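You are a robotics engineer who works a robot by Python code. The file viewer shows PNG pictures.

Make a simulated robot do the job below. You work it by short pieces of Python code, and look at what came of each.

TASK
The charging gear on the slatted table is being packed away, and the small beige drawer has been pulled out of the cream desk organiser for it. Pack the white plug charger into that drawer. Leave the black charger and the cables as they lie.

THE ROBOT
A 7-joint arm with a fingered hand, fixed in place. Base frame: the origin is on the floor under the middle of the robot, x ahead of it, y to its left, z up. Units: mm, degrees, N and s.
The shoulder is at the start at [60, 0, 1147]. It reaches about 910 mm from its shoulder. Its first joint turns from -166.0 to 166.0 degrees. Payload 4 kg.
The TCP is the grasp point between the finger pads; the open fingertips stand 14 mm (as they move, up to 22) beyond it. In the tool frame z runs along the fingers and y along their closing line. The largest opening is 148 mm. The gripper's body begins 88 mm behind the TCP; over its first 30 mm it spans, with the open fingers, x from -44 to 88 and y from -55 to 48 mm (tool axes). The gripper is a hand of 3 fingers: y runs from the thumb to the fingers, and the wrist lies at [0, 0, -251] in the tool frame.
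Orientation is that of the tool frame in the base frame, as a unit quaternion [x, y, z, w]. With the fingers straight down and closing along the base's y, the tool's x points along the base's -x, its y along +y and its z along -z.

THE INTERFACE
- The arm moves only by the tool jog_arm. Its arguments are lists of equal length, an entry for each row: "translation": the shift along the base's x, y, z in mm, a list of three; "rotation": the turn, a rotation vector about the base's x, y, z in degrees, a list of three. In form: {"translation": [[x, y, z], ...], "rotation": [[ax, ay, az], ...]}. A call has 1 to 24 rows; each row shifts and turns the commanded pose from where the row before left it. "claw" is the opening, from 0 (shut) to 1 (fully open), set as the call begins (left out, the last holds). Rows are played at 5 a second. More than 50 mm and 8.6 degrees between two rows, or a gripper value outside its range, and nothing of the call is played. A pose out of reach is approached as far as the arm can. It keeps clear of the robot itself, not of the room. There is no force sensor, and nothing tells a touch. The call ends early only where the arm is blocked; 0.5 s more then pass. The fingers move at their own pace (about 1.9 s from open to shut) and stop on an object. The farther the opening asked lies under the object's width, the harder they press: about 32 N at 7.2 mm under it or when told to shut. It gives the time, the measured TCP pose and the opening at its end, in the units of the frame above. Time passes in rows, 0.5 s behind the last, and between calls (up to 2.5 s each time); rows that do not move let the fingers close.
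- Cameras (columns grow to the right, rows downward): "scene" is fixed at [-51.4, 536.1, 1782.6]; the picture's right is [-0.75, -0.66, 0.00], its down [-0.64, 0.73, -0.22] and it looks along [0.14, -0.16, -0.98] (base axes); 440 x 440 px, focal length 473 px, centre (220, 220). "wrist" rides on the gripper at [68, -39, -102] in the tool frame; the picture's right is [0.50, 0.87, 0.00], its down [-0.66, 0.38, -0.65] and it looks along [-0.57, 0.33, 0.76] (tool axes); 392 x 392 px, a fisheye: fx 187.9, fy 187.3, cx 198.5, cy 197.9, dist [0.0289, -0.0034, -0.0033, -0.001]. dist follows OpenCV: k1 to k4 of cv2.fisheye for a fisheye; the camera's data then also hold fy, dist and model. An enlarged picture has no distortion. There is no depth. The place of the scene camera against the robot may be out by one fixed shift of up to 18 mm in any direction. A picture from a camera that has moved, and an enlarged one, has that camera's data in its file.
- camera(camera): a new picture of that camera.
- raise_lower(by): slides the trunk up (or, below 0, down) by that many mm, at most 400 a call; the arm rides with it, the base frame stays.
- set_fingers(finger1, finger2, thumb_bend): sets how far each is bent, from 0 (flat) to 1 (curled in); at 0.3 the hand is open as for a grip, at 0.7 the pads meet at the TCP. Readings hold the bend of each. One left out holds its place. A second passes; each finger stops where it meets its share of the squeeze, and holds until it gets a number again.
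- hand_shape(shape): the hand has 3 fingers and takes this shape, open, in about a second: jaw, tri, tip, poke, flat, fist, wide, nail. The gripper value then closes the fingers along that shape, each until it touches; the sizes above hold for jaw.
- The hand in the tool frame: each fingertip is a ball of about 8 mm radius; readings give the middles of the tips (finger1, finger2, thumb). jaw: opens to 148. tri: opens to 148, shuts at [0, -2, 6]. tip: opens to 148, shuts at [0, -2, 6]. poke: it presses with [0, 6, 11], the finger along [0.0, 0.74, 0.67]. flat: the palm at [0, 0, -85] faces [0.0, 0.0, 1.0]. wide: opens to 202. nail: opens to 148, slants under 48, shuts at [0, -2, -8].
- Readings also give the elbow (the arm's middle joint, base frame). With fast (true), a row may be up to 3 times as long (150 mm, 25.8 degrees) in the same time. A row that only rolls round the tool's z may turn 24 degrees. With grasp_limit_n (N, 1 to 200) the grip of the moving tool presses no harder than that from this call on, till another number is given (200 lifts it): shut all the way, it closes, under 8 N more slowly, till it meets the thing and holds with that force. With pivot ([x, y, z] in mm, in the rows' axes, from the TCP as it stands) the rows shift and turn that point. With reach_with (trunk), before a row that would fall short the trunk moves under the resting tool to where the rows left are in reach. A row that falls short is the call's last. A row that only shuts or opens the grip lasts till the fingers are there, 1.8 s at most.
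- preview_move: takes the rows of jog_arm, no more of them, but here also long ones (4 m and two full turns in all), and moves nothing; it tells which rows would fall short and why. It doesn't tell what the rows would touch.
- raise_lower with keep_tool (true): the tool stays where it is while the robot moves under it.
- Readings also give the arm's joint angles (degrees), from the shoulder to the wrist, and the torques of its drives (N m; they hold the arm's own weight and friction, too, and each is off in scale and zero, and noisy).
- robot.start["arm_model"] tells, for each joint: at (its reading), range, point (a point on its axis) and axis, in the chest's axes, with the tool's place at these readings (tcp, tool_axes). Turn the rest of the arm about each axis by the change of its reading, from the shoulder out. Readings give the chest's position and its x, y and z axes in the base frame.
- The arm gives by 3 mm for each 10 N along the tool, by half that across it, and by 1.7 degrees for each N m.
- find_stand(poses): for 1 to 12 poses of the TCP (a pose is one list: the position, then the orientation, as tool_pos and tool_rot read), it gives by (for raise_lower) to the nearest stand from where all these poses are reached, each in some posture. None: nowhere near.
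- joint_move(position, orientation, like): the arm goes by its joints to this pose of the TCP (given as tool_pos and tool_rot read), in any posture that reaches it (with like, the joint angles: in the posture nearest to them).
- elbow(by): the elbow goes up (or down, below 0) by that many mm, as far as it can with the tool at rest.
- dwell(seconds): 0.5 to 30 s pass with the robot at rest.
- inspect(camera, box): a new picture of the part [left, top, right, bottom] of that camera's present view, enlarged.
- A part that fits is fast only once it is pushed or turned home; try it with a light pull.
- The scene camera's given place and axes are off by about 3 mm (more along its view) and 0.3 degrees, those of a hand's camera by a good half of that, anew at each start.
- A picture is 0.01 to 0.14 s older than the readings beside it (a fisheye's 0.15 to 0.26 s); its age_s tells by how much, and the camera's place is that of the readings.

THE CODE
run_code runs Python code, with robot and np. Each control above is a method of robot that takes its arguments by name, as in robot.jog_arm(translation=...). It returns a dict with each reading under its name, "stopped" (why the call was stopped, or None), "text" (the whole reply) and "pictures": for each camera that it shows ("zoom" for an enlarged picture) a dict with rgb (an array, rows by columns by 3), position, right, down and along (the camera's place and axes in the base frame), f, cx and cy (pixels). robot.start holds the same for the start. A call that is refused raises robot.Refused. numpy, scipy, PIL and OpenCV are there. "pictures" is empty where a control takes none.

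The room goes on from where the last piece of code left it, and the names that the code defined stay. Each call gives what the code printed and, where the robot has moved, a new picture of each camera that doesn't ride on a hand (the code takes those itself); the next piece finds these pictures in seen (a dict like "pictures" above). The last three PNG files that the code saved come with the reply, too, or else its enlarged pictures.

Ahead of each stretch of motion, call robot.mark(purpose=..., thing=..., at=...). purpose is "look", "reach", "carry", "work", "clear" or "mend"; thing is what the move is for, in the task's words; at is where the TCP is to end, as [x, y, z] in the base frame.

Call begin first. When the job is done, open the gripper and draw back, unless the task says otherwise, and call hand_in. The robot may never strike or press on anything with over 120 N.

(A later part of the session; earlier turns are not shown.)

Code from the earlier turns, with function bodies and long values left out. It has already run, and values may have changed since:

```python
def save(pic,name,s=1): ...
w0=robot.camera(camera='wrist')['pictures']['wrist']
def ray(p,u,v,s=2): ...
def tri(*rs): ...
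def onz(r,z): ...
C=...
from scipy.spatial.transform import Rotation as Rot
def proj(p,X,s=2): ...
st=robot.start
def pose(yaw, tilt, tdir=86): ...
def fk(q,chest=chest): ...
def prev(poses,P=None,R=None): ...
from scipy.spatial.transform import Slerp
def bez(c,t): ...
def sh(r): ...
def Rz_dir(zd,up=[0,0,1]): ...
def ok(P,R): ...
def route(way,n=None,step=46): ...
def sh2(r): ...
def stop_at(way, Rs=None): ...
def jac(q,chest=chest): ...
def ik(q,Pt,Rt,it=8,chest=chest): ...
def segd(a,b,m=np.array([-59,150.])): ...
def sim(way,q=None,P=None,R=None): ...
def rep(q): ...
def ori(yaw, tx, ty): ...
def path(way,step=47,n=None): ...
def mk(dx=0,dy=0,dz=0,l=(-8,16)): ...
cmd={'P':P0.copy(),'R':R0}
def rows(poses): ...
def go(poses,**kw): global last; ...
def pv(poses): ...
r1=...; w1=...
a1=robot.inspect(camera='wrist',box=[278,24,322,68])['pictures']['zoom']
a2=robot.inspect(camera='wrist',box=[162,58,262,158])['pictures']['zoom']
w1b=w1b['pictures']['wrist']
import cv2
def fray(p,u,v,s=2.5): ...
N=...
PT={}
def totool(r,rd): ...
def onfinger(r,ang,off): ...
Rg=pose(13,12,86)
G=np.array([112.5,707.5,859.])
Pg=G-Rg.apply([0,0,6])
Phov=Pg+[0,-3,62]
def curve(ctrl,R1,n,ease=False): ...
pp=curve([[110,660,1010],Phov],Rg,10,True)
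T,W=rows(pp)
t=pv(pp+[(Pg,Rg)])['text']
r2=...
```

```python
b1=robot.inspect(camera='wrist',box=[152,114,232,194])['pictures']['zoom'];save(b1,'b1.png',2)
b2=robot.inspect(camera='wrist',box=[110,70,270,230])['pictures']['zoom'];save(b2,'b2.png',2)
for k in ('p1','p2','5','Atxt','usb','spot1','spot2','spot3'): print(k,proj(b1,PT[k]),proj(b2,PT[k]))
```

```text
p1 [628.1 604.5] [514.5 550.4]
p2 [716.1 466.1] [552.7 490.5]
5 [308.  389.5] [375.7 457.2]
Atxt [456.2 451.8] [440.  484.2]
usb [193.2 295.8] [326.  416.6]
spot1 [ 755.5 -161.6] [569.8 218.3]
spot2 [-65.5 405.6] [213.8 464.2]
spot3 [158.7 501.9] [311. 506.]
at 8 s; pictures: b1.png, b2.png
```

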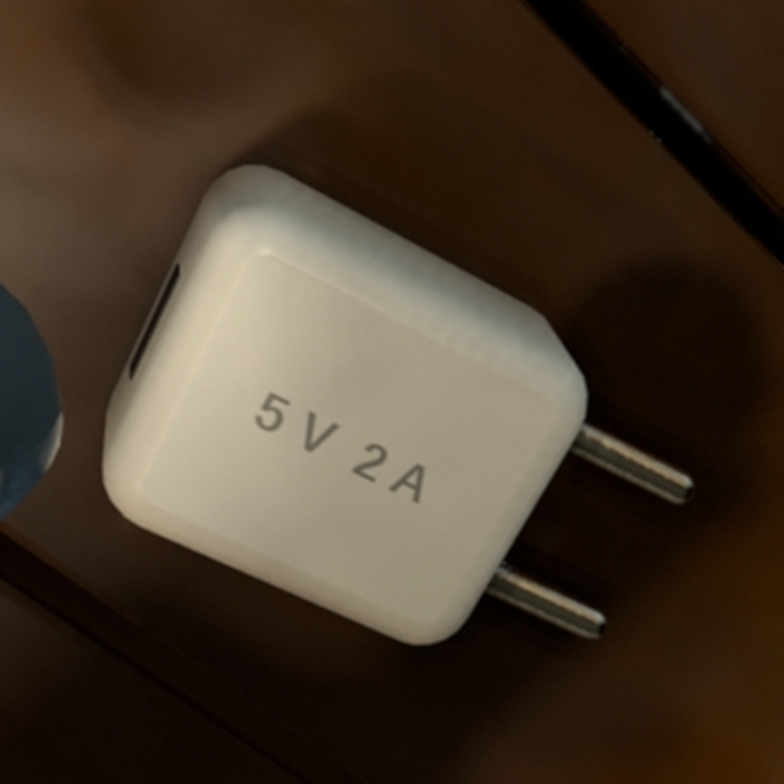

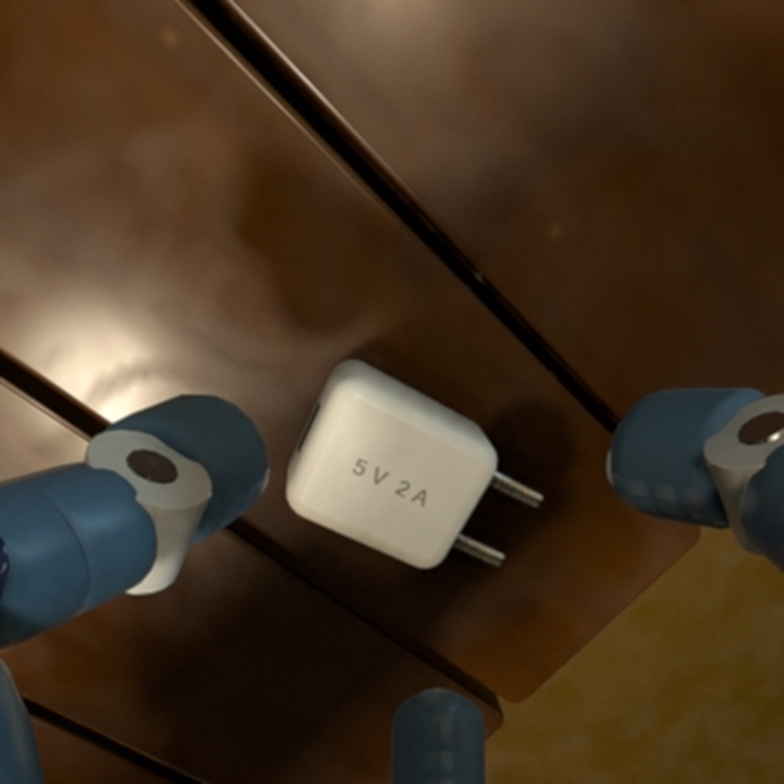

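```python
from scipy.optimize import least_squares
obs=[]
for k,c in C.items(): obs+= [(k,'s',ray(*c[:3])),(k,0,ray(*c[3:]))]
for k,n in N.items(): obs.append((k,1,ray(*n)))
for k,n in {'p1':(b1,601,626),'p2':(b1,689,490),'5':(b1,272,412),'Atxt':(b1,411,484),'usb':(b1,155,321),'spot1':(b2,555,232)}.items(): obs.append((k,2,ray(*n)))
RD={0:st,1:r1,2:r2}
def bundle(obs,RD,sp=0.7,sr=0.1):
    keys=sorted({o[0] for o in obs});x0=[]
    for k in keys: x0+=list(tri(*[o[2] for o in obs if o[0]==k])[0])
    nk=len(x0);nv=len(RD);x0+= [0]*(12+6*nv)
    def corr(x,v,r):
        o,d=r;e=x[nk:]
        if v=='s': return o+e[:3],Rot.from_rotvec(np.radians(e[3:6])).apply(d)
        R=Rot.from_quat(RD[v]['tool_rot']);pe=e[12+6*v:18+6*v]
        return o+R.apply(e[6:9])+pe[:3],Rot.from_rotvec(np.radians(R.apply(e[9:12])+pe[3:])).apply(d)
    def res(x):
        out=[]
        for k,v,r in obs:
            o,d=corr(x,v,r);X=x[3*keys.index(k):3*keys.index(k)+3]-o
            out+=list(np.cross(d,X)/np.linalg.norm(X)/(0.0005 if v=='s' else 0.001))
        e=x[nk:];return np.r_[out,e[:3]/10,e[3:6]/.3,e[6:9]/1.7,e[9:12]/.2,e[12:]/np.tile([sp]*3+[sr]*3,nv)]
    s=least_squares(res,x0);cov=np.linalg.inv(s.jac.T@s.jac);sd=np.sqrt(np.diag(cov))
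    return {k:s.x[3*i:3*i+3] for i,k in enumerate(keys)},s.x[nk:],s.cost,(lambda v,r:corr(s.x,v,r)),{k:sd[3*i:3*i+3] for i,k in enumerate(keys)}
B,e,cost,corr,sd=bundle(obs,RD)
print(cost,np.round(e,2).reshape(-1,3).tolist())
for k in B: print(k,B[k],sd[k])
zt=(B['5'][2]+B['Atxt'][2])/2
cs_=[onz(corr(2,ray(b1,*c)),zt) for c in ((262,250),(553,400),(428,628),(140,497))]
print(np.array(cs_),np.mean(cs_,0))
for a,b in ((0,1),(3,2),(0,3),(1,2)):
    d=cs_[b]-cs_[a];print(np.linalg.norm(d),np.degrees(np.arctan2(d[1],d[0])))
for c in ((490,580),(578,437)): print('prong root',onz(corr(2,ray(b1,*c)),B['p1'][2]))
```

```text
11.492029608160578 [[0.19, 2.09, -4.31], [0.2, 0.16, 0.07], [-0.74, 0.28, -0.12], [0.04, -0.25, -0.14], [0.05, 0.23, -0.36], [0.04, 0.05, -0.05], [-0.26, -0.64, 0.18], [-0.14, -0.01, 0.03], [0.21, 0.39, 0.19], [0.01, -0.0, 0.05]]
5 [ 98.7 700.1 870.8] [1.3 1.4 2.1]
A [199.6 444.6 897. ] [1.3 1.1 2.4]
Afl [197.8 444.9 848.2] [1.3 1.2 2.5]
Atxt [114.5 703.4 871.1] [1.3 1.4 2.1]
B [121.8 387.8 899.1] [1.2 1.  2.3]
Bb [121.8 387.4 847.2] [1.3 1.1 2.6]
C [ 45.3 494.  898.1] [1.1 1.2 2.2]
Cb [ 45.  494.  847.5] [1.2 1.2 2.4]
D [123.  550.4 897. ] [1.2 1.3 2.2]
p1 [148.3 701.9 859.1] [1.3 1.4 2.1]
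p2 [144.  720.5 859.3] [1.3 1.5 2.2]
spot1 [104.3 767.  847.2] [1.4 1.6 2.4]
spot2 [ 74.1 666.3 846.4] [1.3 1.5 2.3]
spot3 [100.5 673.  846.5] [1.3 1.5 2.4]
spot4 [ 63.5 405.7 846.8] [1.1 1.1 2.4]
usb [ 86.5 697.3 858.8] [1.2 1.4 2.1]
[[ 88.  711.8 871. ]
 [119.9 719.3 871. ]
 [126.9 692.1 871. ]
 [ 93.9 684.9 871. ]] [107.2 702.  871. ]
32.77233368447801 13.114022097198132
33.8159452600852 12.426631305192908
27.61923175075211 -77.67067931504377
28.030169920575876 -75.53077837146631
prong root [133.7 697.9 859.1]
prong root [129.7 716.7 859.1]
at 8 s; pictures: none, as the robot has not moved
```

```python
hd=12.8;u=np.array([np.cos(np.radians(hd)),np.sin(np.radians(hd)),0])
Cc=np.array([107.0,701.6,859.]);G=Cc+3.5*u;G[2]=863.0
Rg=pose(hd,11,86);Pg=G-Rg.apply([0,0,6])
err=np.array(r2['tool_pos'])-cmd['P']
print([ (Pg+Rg.apply(t)).round(1) for t in r2['fingertips']])
tgt=Pg-err
pp=curve([tgt+[0,0,35],tgt],Rg,6,True)
t=pv(pp)['text'];print(t)
if t.startswith('every row'):
    robot.mark(purpose='reach',thing='white plug charger',at=Pg.round(1).tolist())
    go(pp);r3=last
    w3=robot.camera(camera='wrist')['pictures']['wrist'];save(w3,'w3.png',2.5)
    c1=robot.inspect(camera='wrist',box=[128,100,268,240])['pictures']['zoom'];save(c1,'c1.png',2)
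    print('want',Pg)
    for k in ('p1','p2','5','Atxt','usb','spot1'): print(k,proj(c1,B[k]))
```

```text
[array([123. , 741.8, 870.8]), array([138.9, 672.8, 857.3]), array([ 69.8, 693.1, 859.9])]
every row is in reach
fingertips at the last pose, as now bent (base frame): [[124.0, 741.0, 874.0], [140.0, 672.0, 861.0], [71.0, 693.0, 864.0]]
t: 9.2
tool_pos: [110.1, 704.2, 879.1]
tool_rot: [0.62, 0.778, 0.089, -0.059]
finger_gap: 68.2
shape: jaw
bend: [0.52, 0.52, 0.52]
fingertips: [[35.7, 21.0, 4.7], [-35.7, 21.1, 6.3], [-0.4, -41.8, 6.7]]
joint angles: [-88.6, 76.5, -9.4, 32.3, 9.9, 59.6, 70.4]
joint torques: [-0.32, -12.57, -0.44, -0.85, 0.12, 0.43, 0.09]
elbow: [73.2, 331.4, 1194.8]
joints allow a turn about the tool's z of: [110.0, -250.0]
trunk travel left (down, up): [-582.0, 8.0]
chest position: [-0.2, -1.7, 1146.5]
chest axes: [[1.0, 0.0, 0.0003], [0.0, 1.0, 0.0011], [-0.0003, -0.0011, 1.0]]
cmd [112.6 701.2 872.2] err [-2.5  3.   6.9] [ 1.2 -0.3  0.1]
want [110.3 701.2 868.9]
p1 [533.1 568. ]
p2 [595.3 481.1]
5 [316.5 447.6]
Atxt [412.4 492.1]
usb [233.2 380.1]
spot1 [628.5  63.4]
at 9 s; pictures: scene, w3.png, c1.png
```

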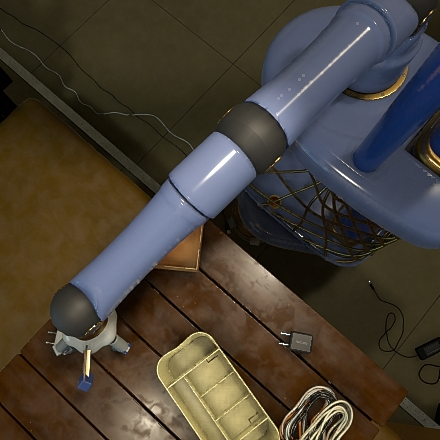

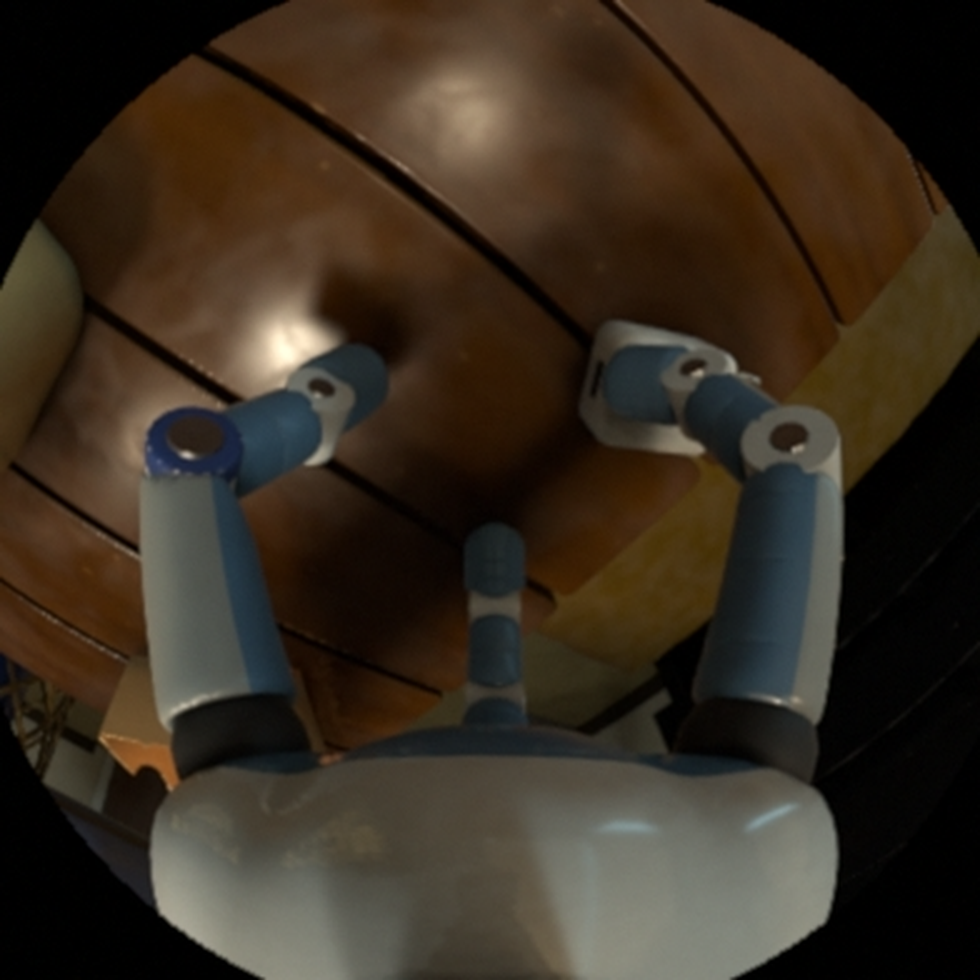

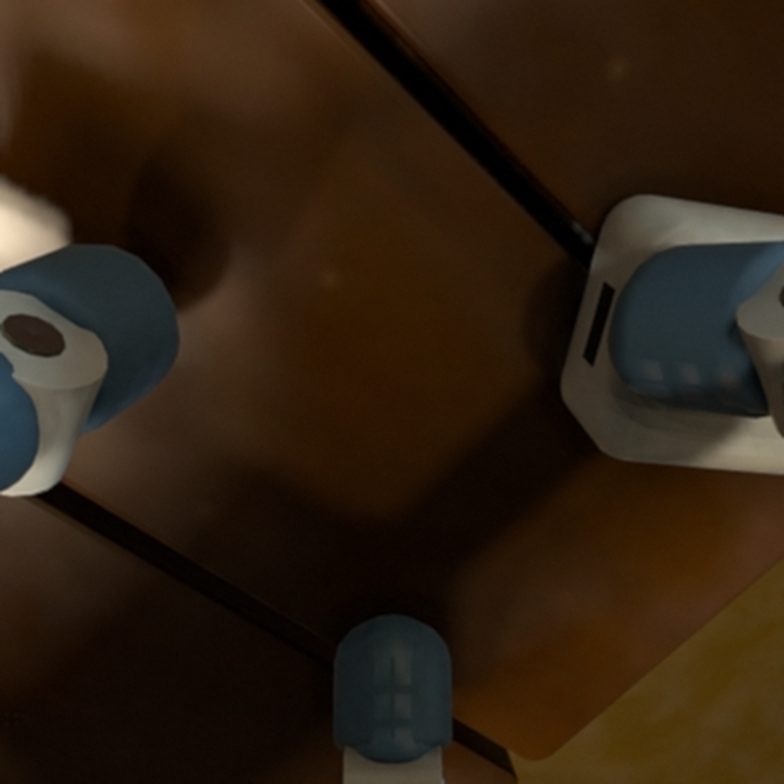

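```python
c2=robot.inspect(camera='wrist',box=[222,108,322,208])['pictures']['zoom'];save(c2,'c2.png',2)
s2=robot.inspect(camera='scene',box=[28,300,112,384])['pictures']['zoom'];save(s2,'s2.png',2)
RD[3]=r3
print([ (np.array(r3['tool_pos'])+Rot.from_quat(r3['tool_rot']).apply(t)).round(1) for t in r3['fingertips']])
print('usb',onz(ray(c1,599,324),859),'spot',onz(ray(c1,617,69),847),B['spot1'])
print('slat end',onz(ray(c1,540,760),847),onz(ray(c1,783,560),847))
```

```text
[array([122.6, 743.8, 883.1]), array([138.8, 676.1, 867.1]), array([ 69.6, 696.2, 869.7])]
usb [123.9 738.8 859. ] spot [103.6 765.4 847. ] [104.3 767.  847.2]
slat end [196.5 663.8 847. ] [198.4 731.4 847. ]
at 9 s; pictures: c2.png, s2.png
```

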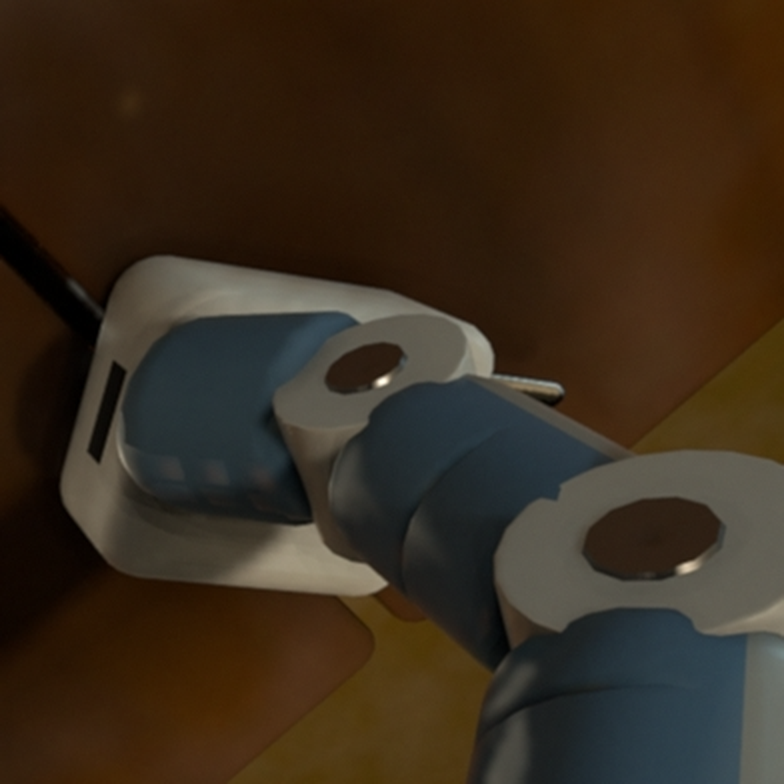

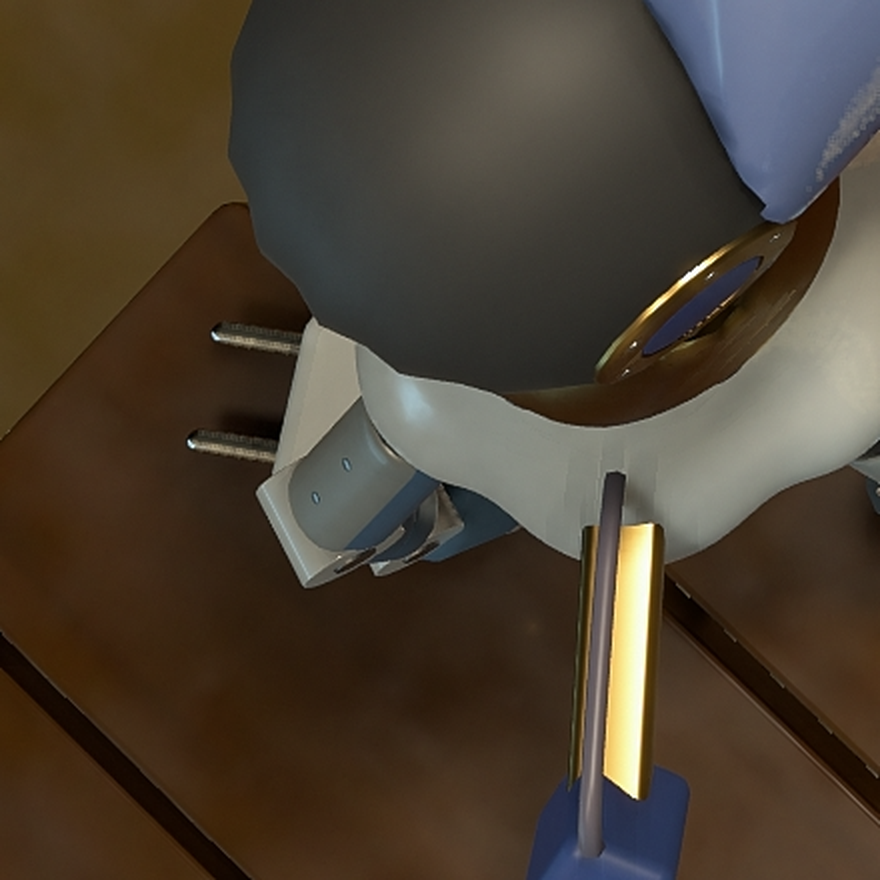

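```python
for k,n in {'spot1':(c1,617,69)}.items(): obs.append((k,3,ray(*n)))
obs2=obs+[('q2',3,ray(c2,561,393)),('q2','s',ray(s2,191,441))]
B,e,cost,corr,sd=bundle(obs2,RD)
print(cost,B['q2'],sd['q2'],B['spot1'],B['p2'],B['5'])
zp=B['p2'][2]
q1=onz(corr('s',ray(s2,214,334)),zp);q2=onz(corr('s',ray(s2,191,441)),zp);usb=onz(corr(3,ray(c2,107,412)),zp)
d=(q1+q2)/2-usb;print(q1,q2,usb,np.linalg.norm(d),np.degrees(np.arctan2(d[1],d[0])),np.degrees(np.arctan2(*(q2-q1)[1::-1]))-90)
print('old',np.linalg.norm((B['p1']+B['p2'])/2-B['usb']))
# silhouette distance from the read tip centres
def miss(r,X):
    o,d=totool(r,r3);v=np.array(X)-o;return (o+d*(v@d))-X
ft=r3['fingertips']
for nm,i,pic,pts_ in (('f2',1,c1,[(392,614),(334,690),(452,690),(350,635),(436,635)]),('f1',0,c2,[(121,420),(135,365),(180,323),(250,314),(135,480),(190,512),(300,523)]),('th',2,c1,[(179,325),(160,270),(100,243),(160,370),(90,430)])):
    for c in pts_:
        m=miss(ray(pic,*c),ft[i]);print(nm,c,m,round(np.linalg.norm(m),1))
```

```text
15.149906966727052 [169.8 780.2 861.2] [1.5 1.4 2.2] [103.8 765.3 847.8] [143.4 719.1 859.8] [ 98.3 698.8 871.3]
[180.5 764.5 859.8] [170.2 780.3 859.8] [124.1 738.8 859.8] 61.31700574009268 33.282448521076766 33.17180317409721
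old 61.049914334957684
f2 (392, 614) [ 4.6 -5.1  6.4] 9.4
f2 (334, 690) [-7.8 -9.5 -3.6] 12.8
f2 (452, 690) [ 2.1  8.2 -3.4] 9.1
f2 (350, 635) [ -1.1 -10.3   3.6] 10.9
f2 (436, 635) [6.2 2.8 3.8] 7.7
f1 (121, 420) [-3.7 -8.5  2.9] 9.7
f1 (135, 365) [  1.3 -10.2   5. ] 11.4
f1 (180, 323) [ 7.1 -8.8  5.6] 12.6
f1 (250, 314) [11.7 -4.   4. ] 13.0
f1 (135, 480) [-7.5 -4.3 -0.4] 8.7
f1 (190, 512) [-6.6  1.7 -3.4] 7.6
f1 (300, 523) [-0.4 10.2 -7.4] 12.6
th (179, 325) [4.4 5.6 2.3] 7.4
th (160, 270) [9.1 0.7 4.6] 10.2
th (100, 243) [ 9. -7.  4.] 12.1
th (160, 370) [-1.1  5.6 -0.9] 5.8
th (90, 430) [-9.9  0.7 -7.5] 12.4
at 9 s; pictures: none, as the robot has not moved
```

```python
err=np.array([-2.3,0,-3.3]);f1=np.array([36.4,21.2,6.0])
Rd=pose(hd,13,85)
tip=np.array([141.7,751.5,878.5]);Pd=tip-Rd.apply(f1)-err
print(Pd,[(Pd+err+Rd.apply(t)).round(1) for t in r2['fingertips']])
Pc=cmd['P'].copy();s_=Slerp([0,1],Rot.concatenate([cmd['R'],Rd]))
pp=[(Pc+[0,0,9],s_(0)),(Pc+[0,0,18],s_(0.15)),((Pc+Pd)/2+[0,0,21],s_(0.6)),(Pd+[0,0,16],s_(1)),(Pd+[0,0,9],Rd),(Pd+[0,0,4],Rd),(Pd,Rd)]
drag=np.array([-20,-72,0.])
t=pv(pp+[(Pd+drag,Rd)])['text'];print(t)
if t.startswith('every row'):
    robot.mark(purpose='mend',thing='white plug charger',at=(Pd+err).round(1).tolist())
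    go(pp);r4=last
    print([ (np.array(r4['tool_pos'])+Rot.from_quat(r4['tool_rot']).apply(t)).round(1) for t in r4['fingertips']])
    w4=robot.camera(camera='wrist')['pictures']['wrist'];save(w4,'w4.png',2.5)
    d1=robot.inspect(camera='wrist',box=[200,108,300,208])['pictures']['zoom'];save(d1,'d1.png',2)
```

```text
[131.4 711.  878.4] [array([141.7, 751.5, 878.5]), array([157.7, 683. , 862.8]), array([ 88.6, 703.2, 865.6])]
every row is in reach
fingertips at the last pose, as now bent (base frame): [[123.0, 678.0, 884.0], [139.0, 610.0, 866.0], [69.0, 631.0, 870.0]]
t: 11.1
tool_pos: [130.1, 711.5, 879.5]
tool_rot: [0.621, 0.776, 0.096, -0.063]
finger_gap: 68.0
shape: jaw
bend: [0.52, 0.52, 0.52]
fingertips: [[37.0, 21.3, 5.5], [-35.7, 21.1, 6.3], [-0.4, -41.8, 6.7]]
joint angles: [-86.5, 78.2, -9.0, 28.5, 9.9, 60.3, 69.0]
joint torques: [0.07, -20.06, -1.39, -5.58, -0.02, -0.18, 0.03]
elbow: [89.1, 336.6, 1180.5]
joints allow a turn about the tool's z of: [110.0, -250.0]
trunk travel left (down, up): [-582.0, 8.0]
chest position: [-0.1, -0.3, 1145.8]
chest axes: [[1.0, 0.0, 0.0001], [0.0, 1.0, 0.0001], [-0.0001, -0.0001, 1.0]]
cmd [131.4 711.  878.4] err [-1.3  0.5  1.1] [ 0.2 -0.1 -0.1]
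[array([142.8, 752.4, 883.7]), array([158.7, 683.4, 867.1]), array([ 89.6, 703.8, 869.9])]
at 11 s; pictures: scene, w4.png, d1.png
```

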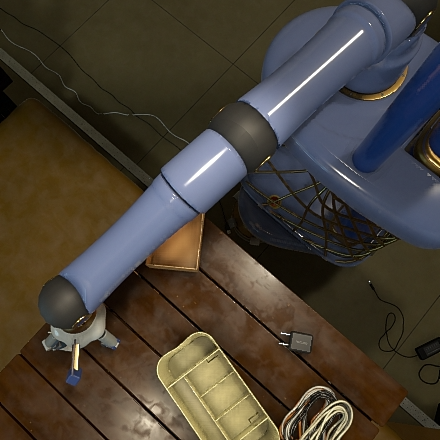

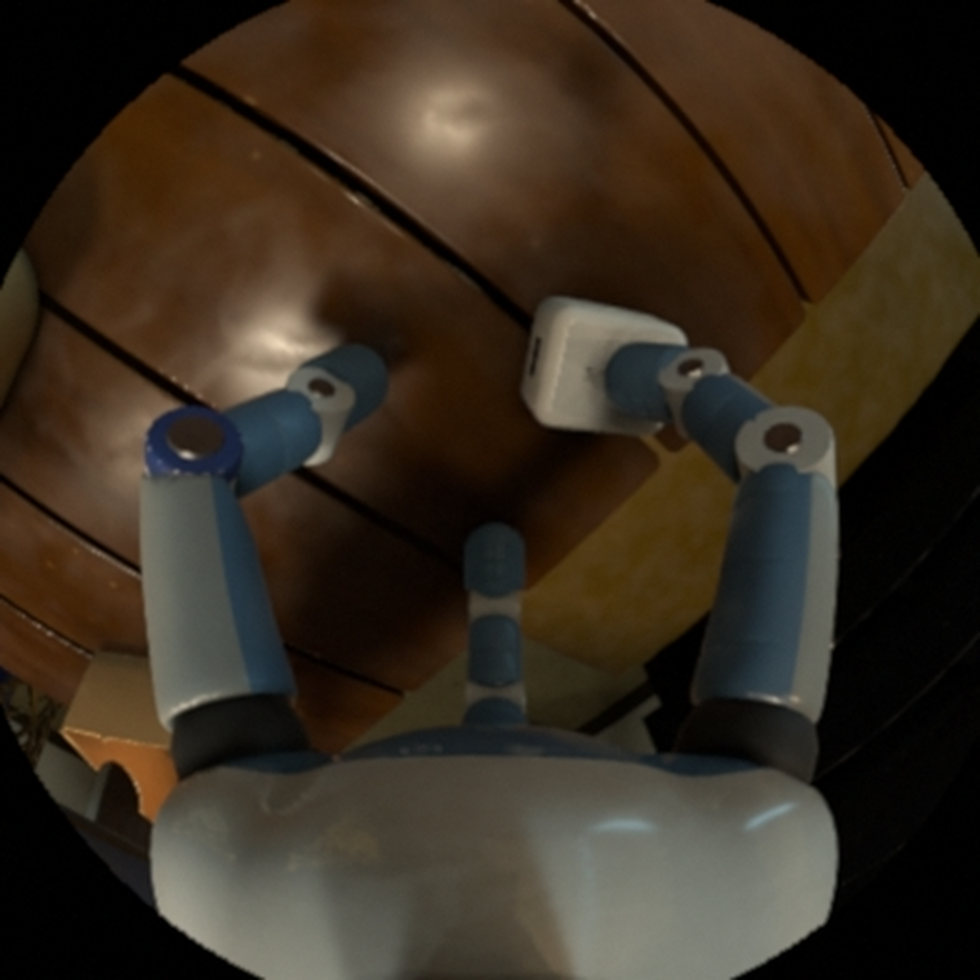

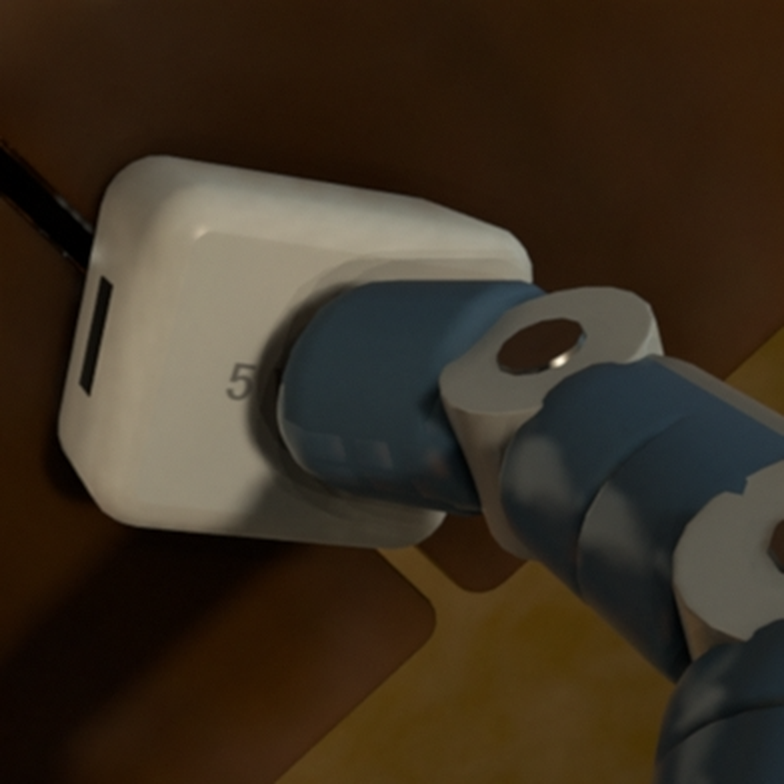

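```python
Pc=cmd['P'].copy()
ss=[0.05,0.13,0.24,0.36,0.49,0.62,0.74,0.85,0.94,1.0]
pp=[(Pc+drag*s+[0,0,-1.5*min(1,s*8)],Rd) for s in ss]
robot.mark(purpose='mend',thing='white plug charger',at=(np.array(r4['tool_pos'])+drag).round(1).tolist())
go(pp);r5=last
print([ (np.array(r5['tool_pos'])+Rot.from_quat(r5['tool_rot']).apply(t)).round(1) for t in r5['fingertips']])
w5=robot.camera(camera='wrist')['pictures']['wrist'];save(w5,'w5.png',2.5)
e1=robot.inspect(camera='wrist',box=[200,108,300,208])['pictures']['zoom'];save(e1,'e1.png',2)
```

```text
t: 13.4
tool_pos: [108.7, 639.7, 878.7]
tool_rot: [0.619, 0.776, 0.098, -0.065]
finger_gap: 68.1
shape: jaw
bend: [0.52, 0.52, 0.52]
fingertips: [[37.3, 20.8, 5.8], [-35.7, 21.1, 6.3], [-0.4, -41.8, 6.7]]
joint angles: [-90.2, 58.5, -8.1, 69.8, 10.2, 38.8, 66.7]
joint torques: [-0.05, -15.7, -0.98, -3.4, 0.05, 0.62, 0.11]
elbow: [67.1, 306.9, 1293.1]
joints allow a turn about the tool's z of: [120.0, -280.0]
trunk travel left (down, up): [-582.0, 8.0]
chest position: [-0.1, -0.3, 1145.8]
chest axes: [[1.0, 0.0, 0.0001], [0.0, 1.0, 0.0001], [-0.0001, -0.0001, 1.0]]
cmd [111.4 639.  876.9] err [-2.7  0.7  1.8] [ 0.5 -0.1  0. ]
[array([120.7, 680.9, 882.8]), array([137.4, 611.8, 866.1]), array([ 68.2, 631.9, 869.1])]
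at 13 s; pictures: scene, w5.png, e1.png
```

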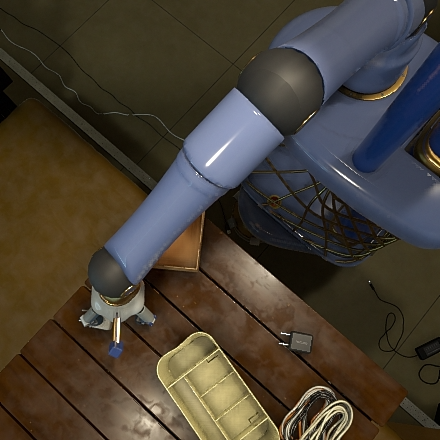

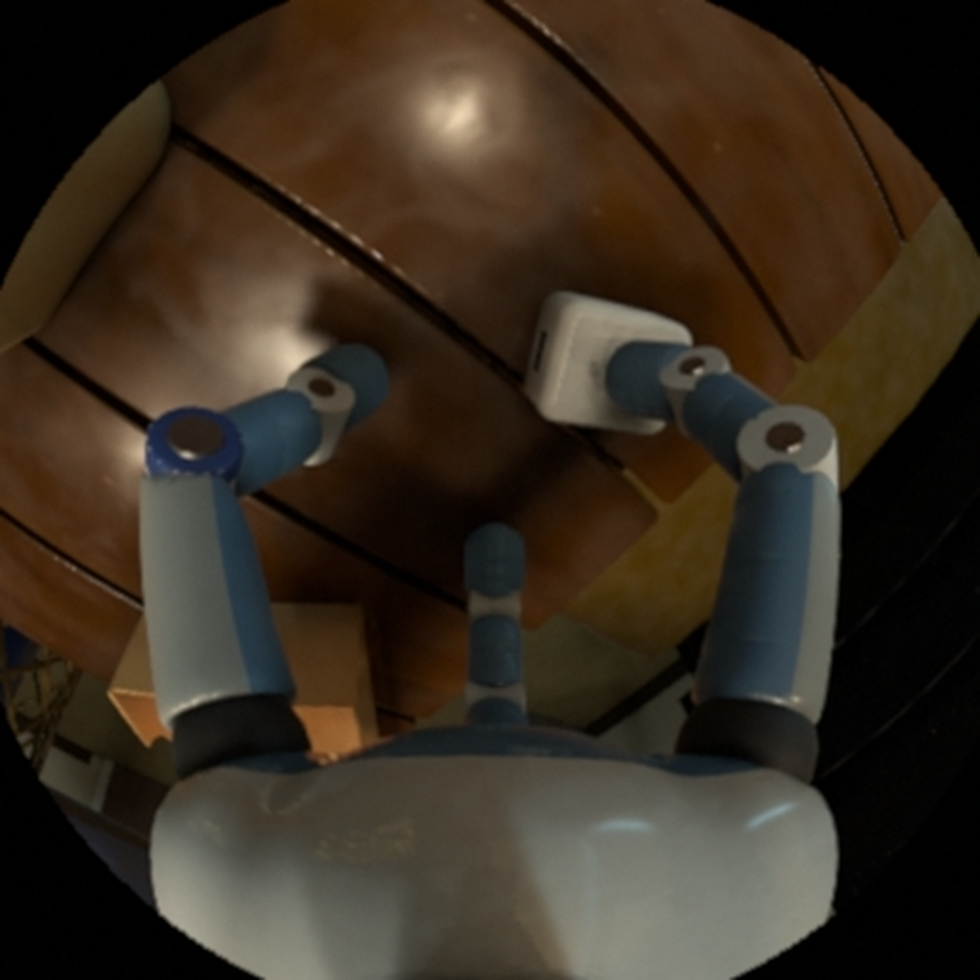

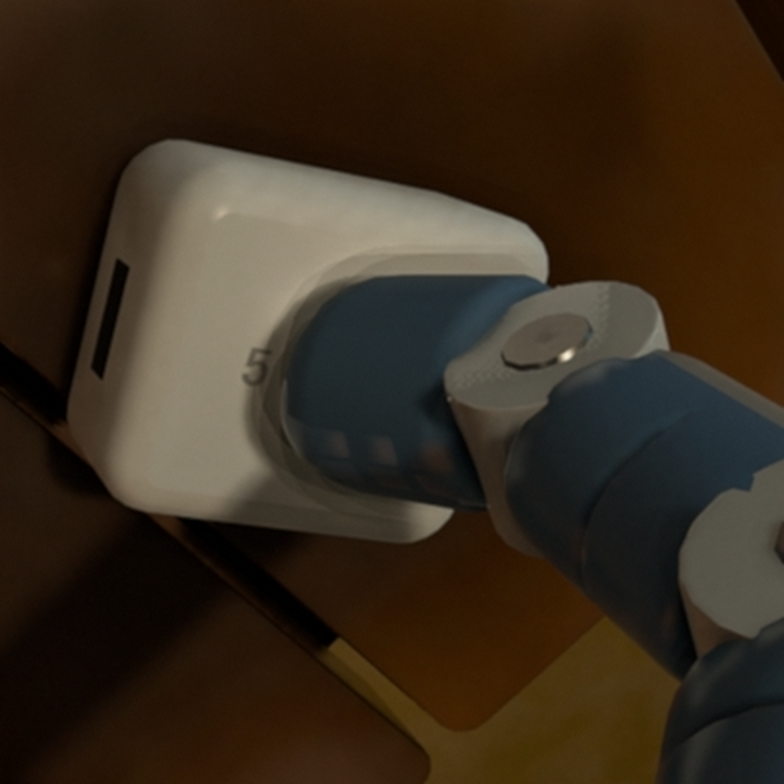

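```python
def cw(r,rd):
    R=Rot.from_quat(rd['tool_rot']);return r[0]+R.apply(e[6:9]),Rot.from_rotvec(np.radians(R.apply(e[9:12]))).apply(r[1])
f5=onz(cw(ray(e1,257,367),r5),871.3);us=onz(cw(ray(e1,111,319),r5),859.3)
ua=onz(cw(ray(e1,123,261),r5),859.3);ub=onz(cw(ray(e1,98,377),r5),859.3)
k1=onz(cw(ray(e1,222,213),r5),871.3);k2=onz(cw(ray(e1,500,252),r5),871.3)
def ang(d): return np.degrees(np.arctan2(d[1],d[0]))
print(f5,us,ang(f5-us),ang(ua-ub)-90,ang(k2-k1),np.linalg.norm((f5-us)[:2]))
hd=30.;u=np.array([np.cos(np.radians(hd)),np.sin(np.radians(hd)),0])
Cc=f5+8.6*u;print('centre',Cc,us+21*u)
G=Cc+3.5*u;G[2]=864
Rg=pose(hd,6.5,85);Pg=G-Rg.apply([0,0,6])
err=np.array([-2.3,0,-3.3]);Pc=cmd['P'].copy();Pv=Pg+[0,0,36]-err
s_=Slerp([0,1],Rot.concatenate([cmd['R'],Rg]))
pp=[(Pc+[0,0,9],s_(0)),(Pc+[0,0,20],s_(0.08)),(Pc+(Pv-Pc)*[.25,.2,0]+[0,0,30],s_(.35)),(Pc+(Pv-Pc)*[.6,.55,0]+[0,0,35],s_(.68)),(Pc+(Pv-Pc)*[.9,.88,0]+[0,0,34],s_(.92)),(Pv,Rg)]
for P_,R_ in pp: print(P_,[(P_+err+R_.apply(t)).round() for t in r2['fingertips']])
t=pv(pp+[(Pg-err,Rg)])['text'];print(t)
```

```text
[116.2 674.8 871.3] [105.4 668.3 859.3] 31.190183221307656 32.21072573722212 33.291291619733016 12.705962677320747
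centre [123.7 679.1 871.3] [123.6 678.8 859.3]
[111.4 639.  885.9] [array([122., 680., 886.]), array([138., 611., 870.]), array([ 69., 631., 873.])]
[111.4 639.  896.9] [array([121., 680., 897.]), array([138., 612., 882.]), array([ 69., 630., 884.])]
[115.8 647.3 906.9] [array([122., 689., 905.]), array([145., 622., 893.]), array([ 74., 635., 894.])]
[121.9 661.7 911.9] [array([124., 704., 909.]), array([154., 639., 899.]), array([ 82., 645., 899.])]
[127.2 675.3 910.9] [array([126., 718., 907.]), array([161., 655., 899.]), array([ 88., 656., 898.])]
[129.  680.2 909.3] [array([127., 723., 905.]), array([163., 661., 898.]), array([ 91., 660., 897.])]
every row is in reach
fingertips at the last pose, as now bent (base frame): [[128.0, 723.0, 872.0], [164.0, 660.0, 865.0], [92.0, 660.0, 864.0]]
at 13 s; pictures: scene
```

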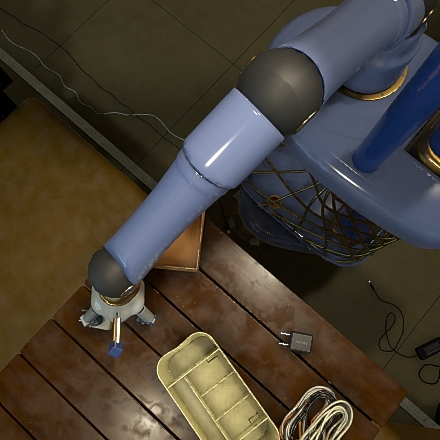

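```python
hd=32.;u=np.array([np.cos(np.radians(hd)),np.sin(np.radians(hd)),0])
Cc=np.array([123.6,679.1,859.3]);G=Cc+3.5*u;G[2]=864.5
Rg=pose(hd,6.5,85);Pg=G-Rg.apply([0,0,6]);Pv=Pg+[0,0,33]-err
s_=Slerp([0,1],Rot.concatenate([cmd['R'],Rg]))
pp=[(Pc+[0,0,9],s_(0)),(Pc+[0,0,20],s_(0.08)),(Pc+(Pv-Pc)*[.25,.2,0]+[0,0,30],s_(.35)),(Pc+(Pv-Pc)*[.6,.55,0]+[0,0,34],s_(.68)),(Pc+(Pv-Pc)*[.9,.88,0]+[0,0,32],s_(.92)),(Pv,Rg)]
robot.mark(purpose='reach',thing='white plug charger',at=Pg.round(1).tolist())
go(pp);r6=last
w6=robot.camera(camera='wrist')['pictures']['wrist'];save(w6,'w6.png',2.5)
g1=robot.inspect(camera='wrist',box=[140,108,250,218])['pictures']['zoom'];save(g1,'g1.png',2)
```

```text
t: 15.2
tool_pos: [128.8, 681.5, 904.8]
tool_rot: [0.485, 0.872, 0.053, -0.025]
finger_gap: 67.9
shape: jaw
bend: [0.52, 0.52, 0.52]
fingertips: [[36.0, 20.8, 5.7], [-35.7, 21.1, 6.3], [-0.4, -41.8, 6.7]]
joint angles: [-85.5, 74.3, -4.8, 30.9, 5.0, 68.3, 51.0]
joint torques: [-0.28, -21.87, -1.33, -6.71, -0.03, -0.18, 0.12]
elbow: [90.7, 334.5, 1203.3]
joints allow a turn about the tool's z of: [130.0, -230.0]
trunk travel left (down, up): [-582.0, 8.0]
chest position: [0.0, 0.1, 1145.8]
chest axes: [[1.0, 0.0, 0.0], [0.0, 1.0, -0.0002], [0.0, 0.0002, 1.0]]
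cmd [128.8 680.3 906.8] err [-0.   1.2 -2. ] [ 0.2  0.1 -0.2]
at 15 s; pictures: scene, w6.png, g1.png
```

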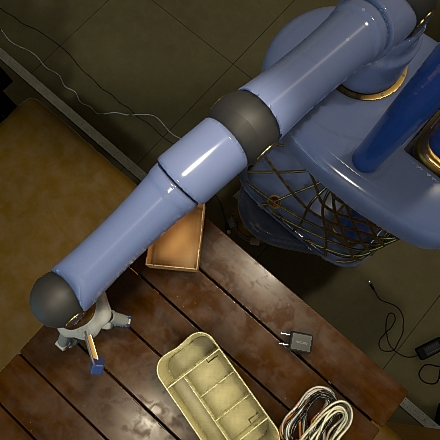

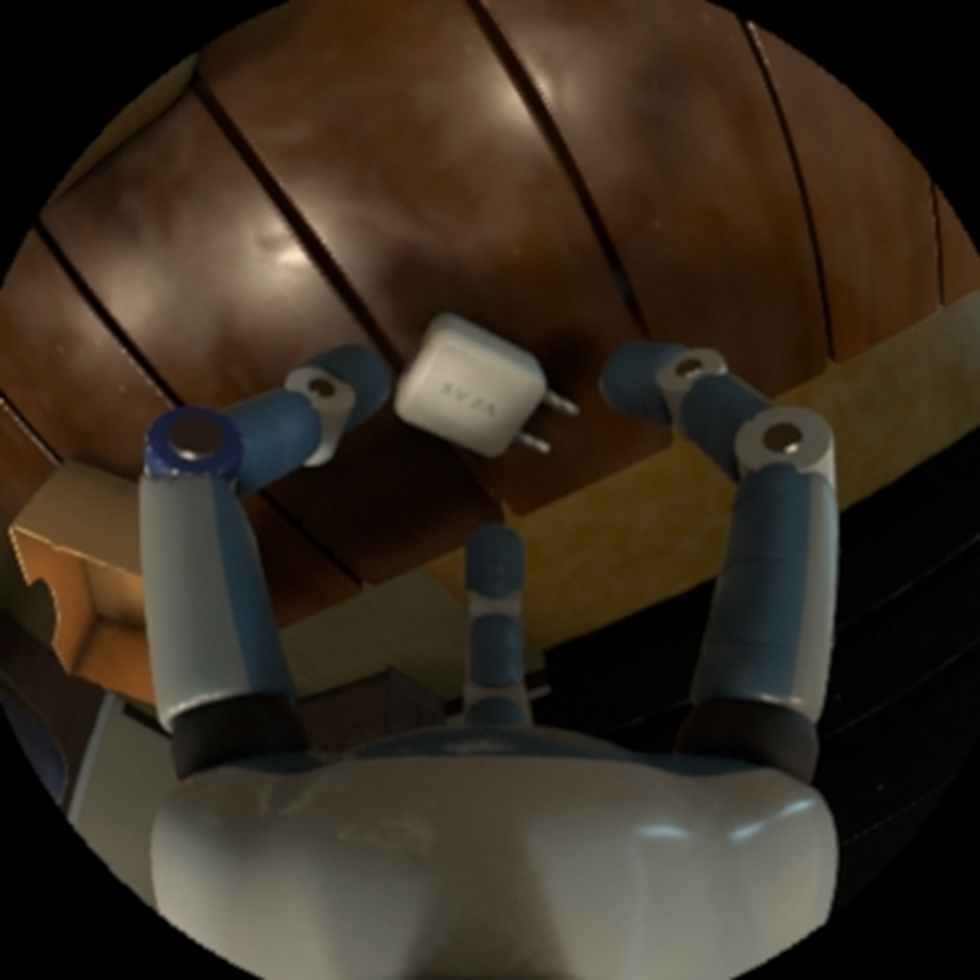

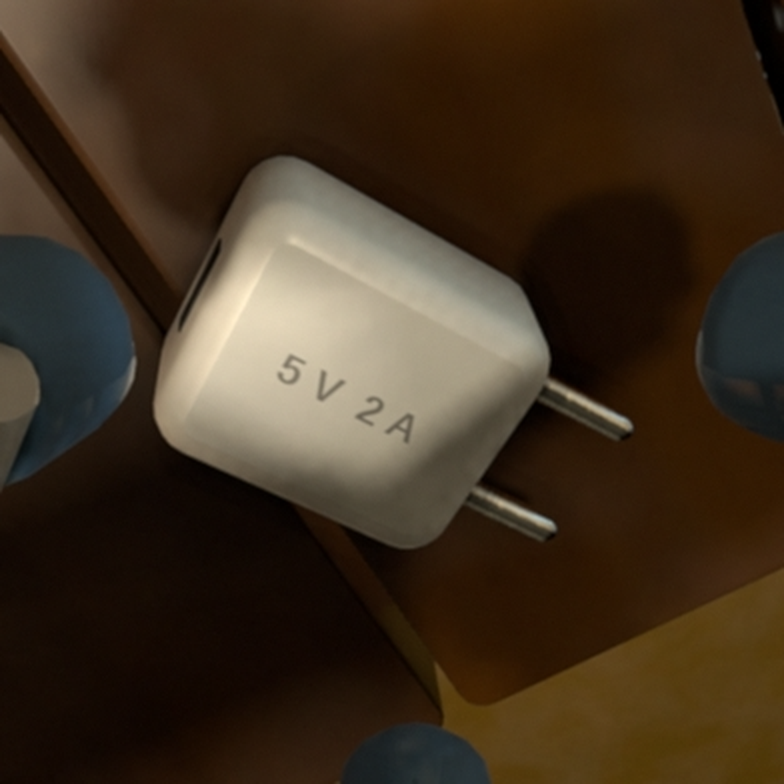

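```python
f5=onz(cw(ray(g1,291,370),r6),871.3);fA=onz(cw(ray(g1,403,428),r6),871.3);us=onz(cw(ray(g1,200,284),r6),859.3)
q1=onz(cw(ray(g1,552,531),r6),859.3);q2=onz(cw(ray(g1,628,431),r6),859.3)
print(f5,fA,us,q1,q2,ang((q1+q2)/2-us),ang(fA-f5),np.linalg.norm(q1-q2),np.linalg.norm((q1+q2)/2-us))
hd=ang((q1+q2)/2-us);u=np.array([np.cos(np.radians(hd)),np.sin(np.radians(hd)),0])
Cc=((f5+8.6*u)+(us+21*u))/2;print('centre',Cc,hd)
G=Cc+3.5*u;G[2]=864.5
Rg=pose(hd,6.5,85);Pg=G-Rg.apply([0,0,6])
err=np.array([-1.0,0.8,-2.8]);tgt=Pg-err;print('want',Pg)
if np.linalg.norm((tgt-cmd['P'])[:2])<6:
    pp=curve([tgt+[0,0,24],tgt],Rg,5,True)
    robot.mark(purpose='reach',thing='white plug charger',at=Pg.round(1).tolist())
    go(pp);r7=last
    print([ (np.array(r7['tool_pos'])+Rot.from_quat(r7['tool_rot']).apply(t)).round(1) for t in r7['fingertips']])
    w7=robot.camera(camera='wrist')['pictures']['wrist'];save(w7,'w7.png',2.5)
    h1=robot.inspect(camera='wrist',box=[128,110,268,250])['pictures']['zoom'];save(h1,'h1.png',2)
    print([proj(h1,x) for x in (f5,fA,us,q1,q2)])
```

```text
[114.9 673.1 871.3] [129.1 681.2 871.3] [103.9 666.7 859.3] [162.2 690.1 859.3] [152.5 706.5 859.3] 30.58865772950672 29.501773309564726 19.087116372354185 62.107328075777446
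centre [122.1 677.4 865.3] 30.58865772950672
want [125.1 678.5 870.5]
t: 16.5
tool_pos: [123.8, 677.0, 872.4]
tool_rot: [0.497, 0.866, 0.05, -0.023]
finger_gap: 67.9
shape: jaw
bend: [0.52, 0.52, 0.52]
fingertips: [[36.0, 20.8, 5.7], [-35.7, 21.1, 6.3], [-0.4, -41.8, 6.7]]
joint angles: [-85.8, 76.3, -4.8, 32.6, 5.3, 64.9, 52.6]
joint torques: [-0.12, -21.8, -0.96, -5.88, 0.05, -0.27, 0.03]
elbow: [89.3, 333.5, 1193.3]
joints allow a turn about the tool's z of: [130.0, -230.0]
trunk travel left (down, up): [-582.0, 8.0]
chest position: [-0.1, 0.1, 1145.8]
chest axes: [[1.0, 0.0, 0.0001], [0.0, 1.0, -0.0003], [-0.0001, 0.0003, 1.0]]
cmd [126.1 677.7 873.3] err [-2.3 -0.7 -0.9] [-0.2  0.  -0.3]
[array([123.6, 719. , 871.3]), array([160.1, 657.6, 864.3]), array([ 88. , 656.4, 863. ])]
[array([330.5, 408.2]), array([433.6, 453.2]), array([244.6, 327.3]), array([563.7, 521.9]), array([633.8, 436.8])]
at 17 s; pictures: scene, w7.png, h1.png
```

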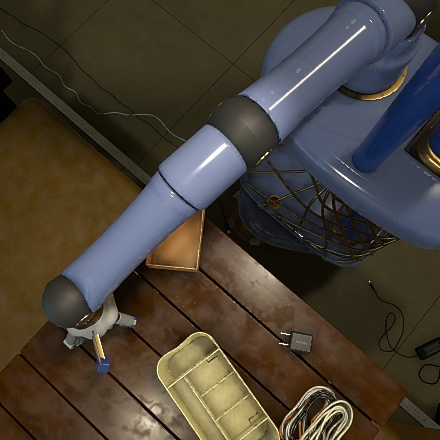

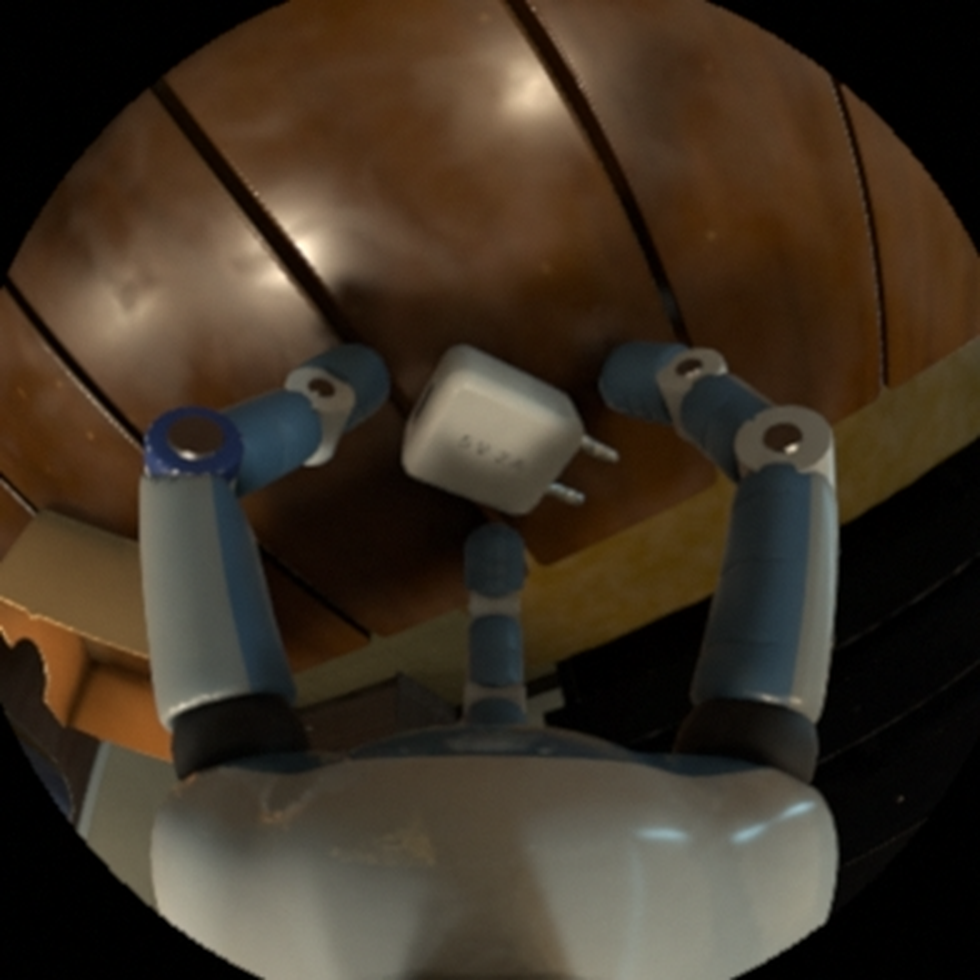

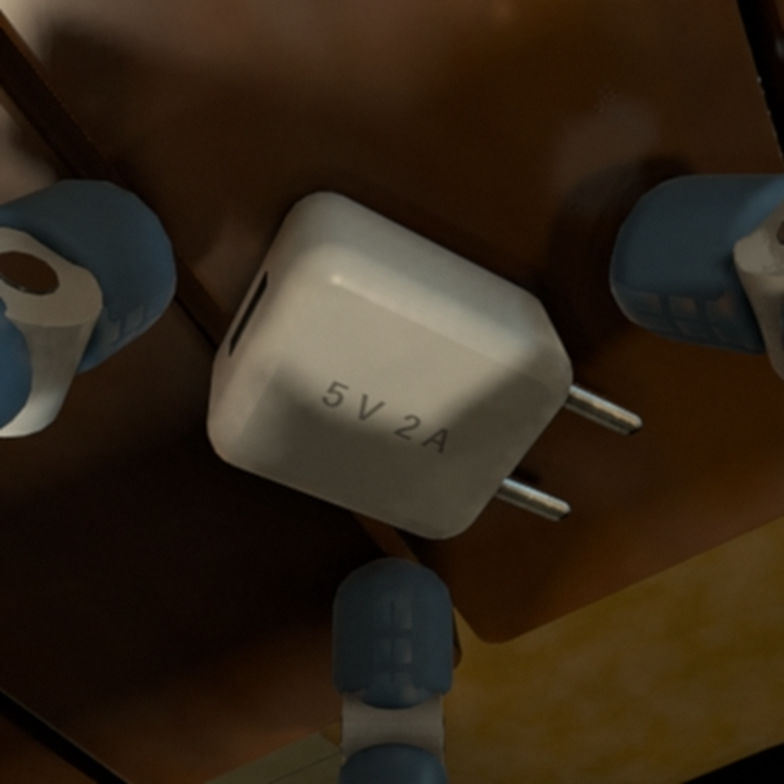

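```python
f5=onz(cw(ray(h1,336,395),r7),871.3);fA=onz(cw(ray(h1,438,440),r7),871.3);us=onz(cw(ray(h1,249,313),r7),859.3)
q1=onz(cw(ray(h1,566,511),r7),859.3);q2=onz(cw(ray(h1,637,424),r7),859.3)
Cc=((f5+8.6*u)+(us+21*u))/2;print(f5,fA,us,q1,q2,Cc,ang((q1+q2)/2-us))
G=Cc+3.5*u;G[2]=864.3;Pg=G-Rg.apply([0,0,6]);d=Pg-np.array(r7['tool_pos']);print(d)
assert np.linalg.norm(d)<5
Pn=cmd['P']+d
robot.mark(purpose='reach',thing='white plug charger',at=Pg.round(1).tolist())
go([(Pn,Rg)]*6,claw=0,grasp_limit_n=12);r8=last
print([ (np.array(r8['tool_pos'])+Rot.from_quat(r8['tool_rot']).apply(t)).round(1) for t in r8['fingertips']])
w8=robot.camera(camera='wrist')['pictures']['wrist'];save(w8,'w8.png',2.5)
i1=robot.inspect(camera='wrist',box=[128,110,268,250])['pictures']['zoom'];save(i1,'i1.png',2)
```

```text
[114.5 673.7 871.3] [128.4 681.7 871.3] [103.4 667.3 859.3] [161.3 690.4 859.3] [151.4 706.8 859.3] [121.7 678.  865.3] 30.64327090232757
[ 0.9  2.1 -2.1]
t: 18.2
tool_pos: [126.2, 679.2, 869.9]
tool_rot: [0.497, 0.866, 0.05, -0.023]
finger_gap: 40.6
shape: jaw
bend: [0.6, 0.6, 0.59]
fingertips: [[24.1, 13.8, 6.2], [-24.1, 13.1, 5.7], [0.0, -27.6, 5.3]]
joint angles: [-85.6, 77.5, -4.8, 30.7, 5.2, 65.7, 52.6]
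joint torques: [0.17, -22.05, -0.96, -6.67, 0.0, -0.17, 0.07]
elbow: [90.4, 336.1, 1181.6]
joints allow a turn about the tool's z of: [130.0, -230.0]
trunk travel left (down, up): [-582.0, 8.0]
chest position: [0.0, 0.2, 1145.7]
chest axes: [[1.0, 0.0, 0.0], [0.0, 1.0, -0.0003], [0.0, 0.0003, 1.0]]
cmd [127.  679.9 871.1] err [-0.8 -0.7 -1.2] [-0.2  0.  -0.3]
[array([126. , 707.5, 866.8]), array([149.7, 665.7, 862.9]), array([102.4, 666. , 862.9])]
at 18 s; pictures: scene, w8.png, i1.png
```

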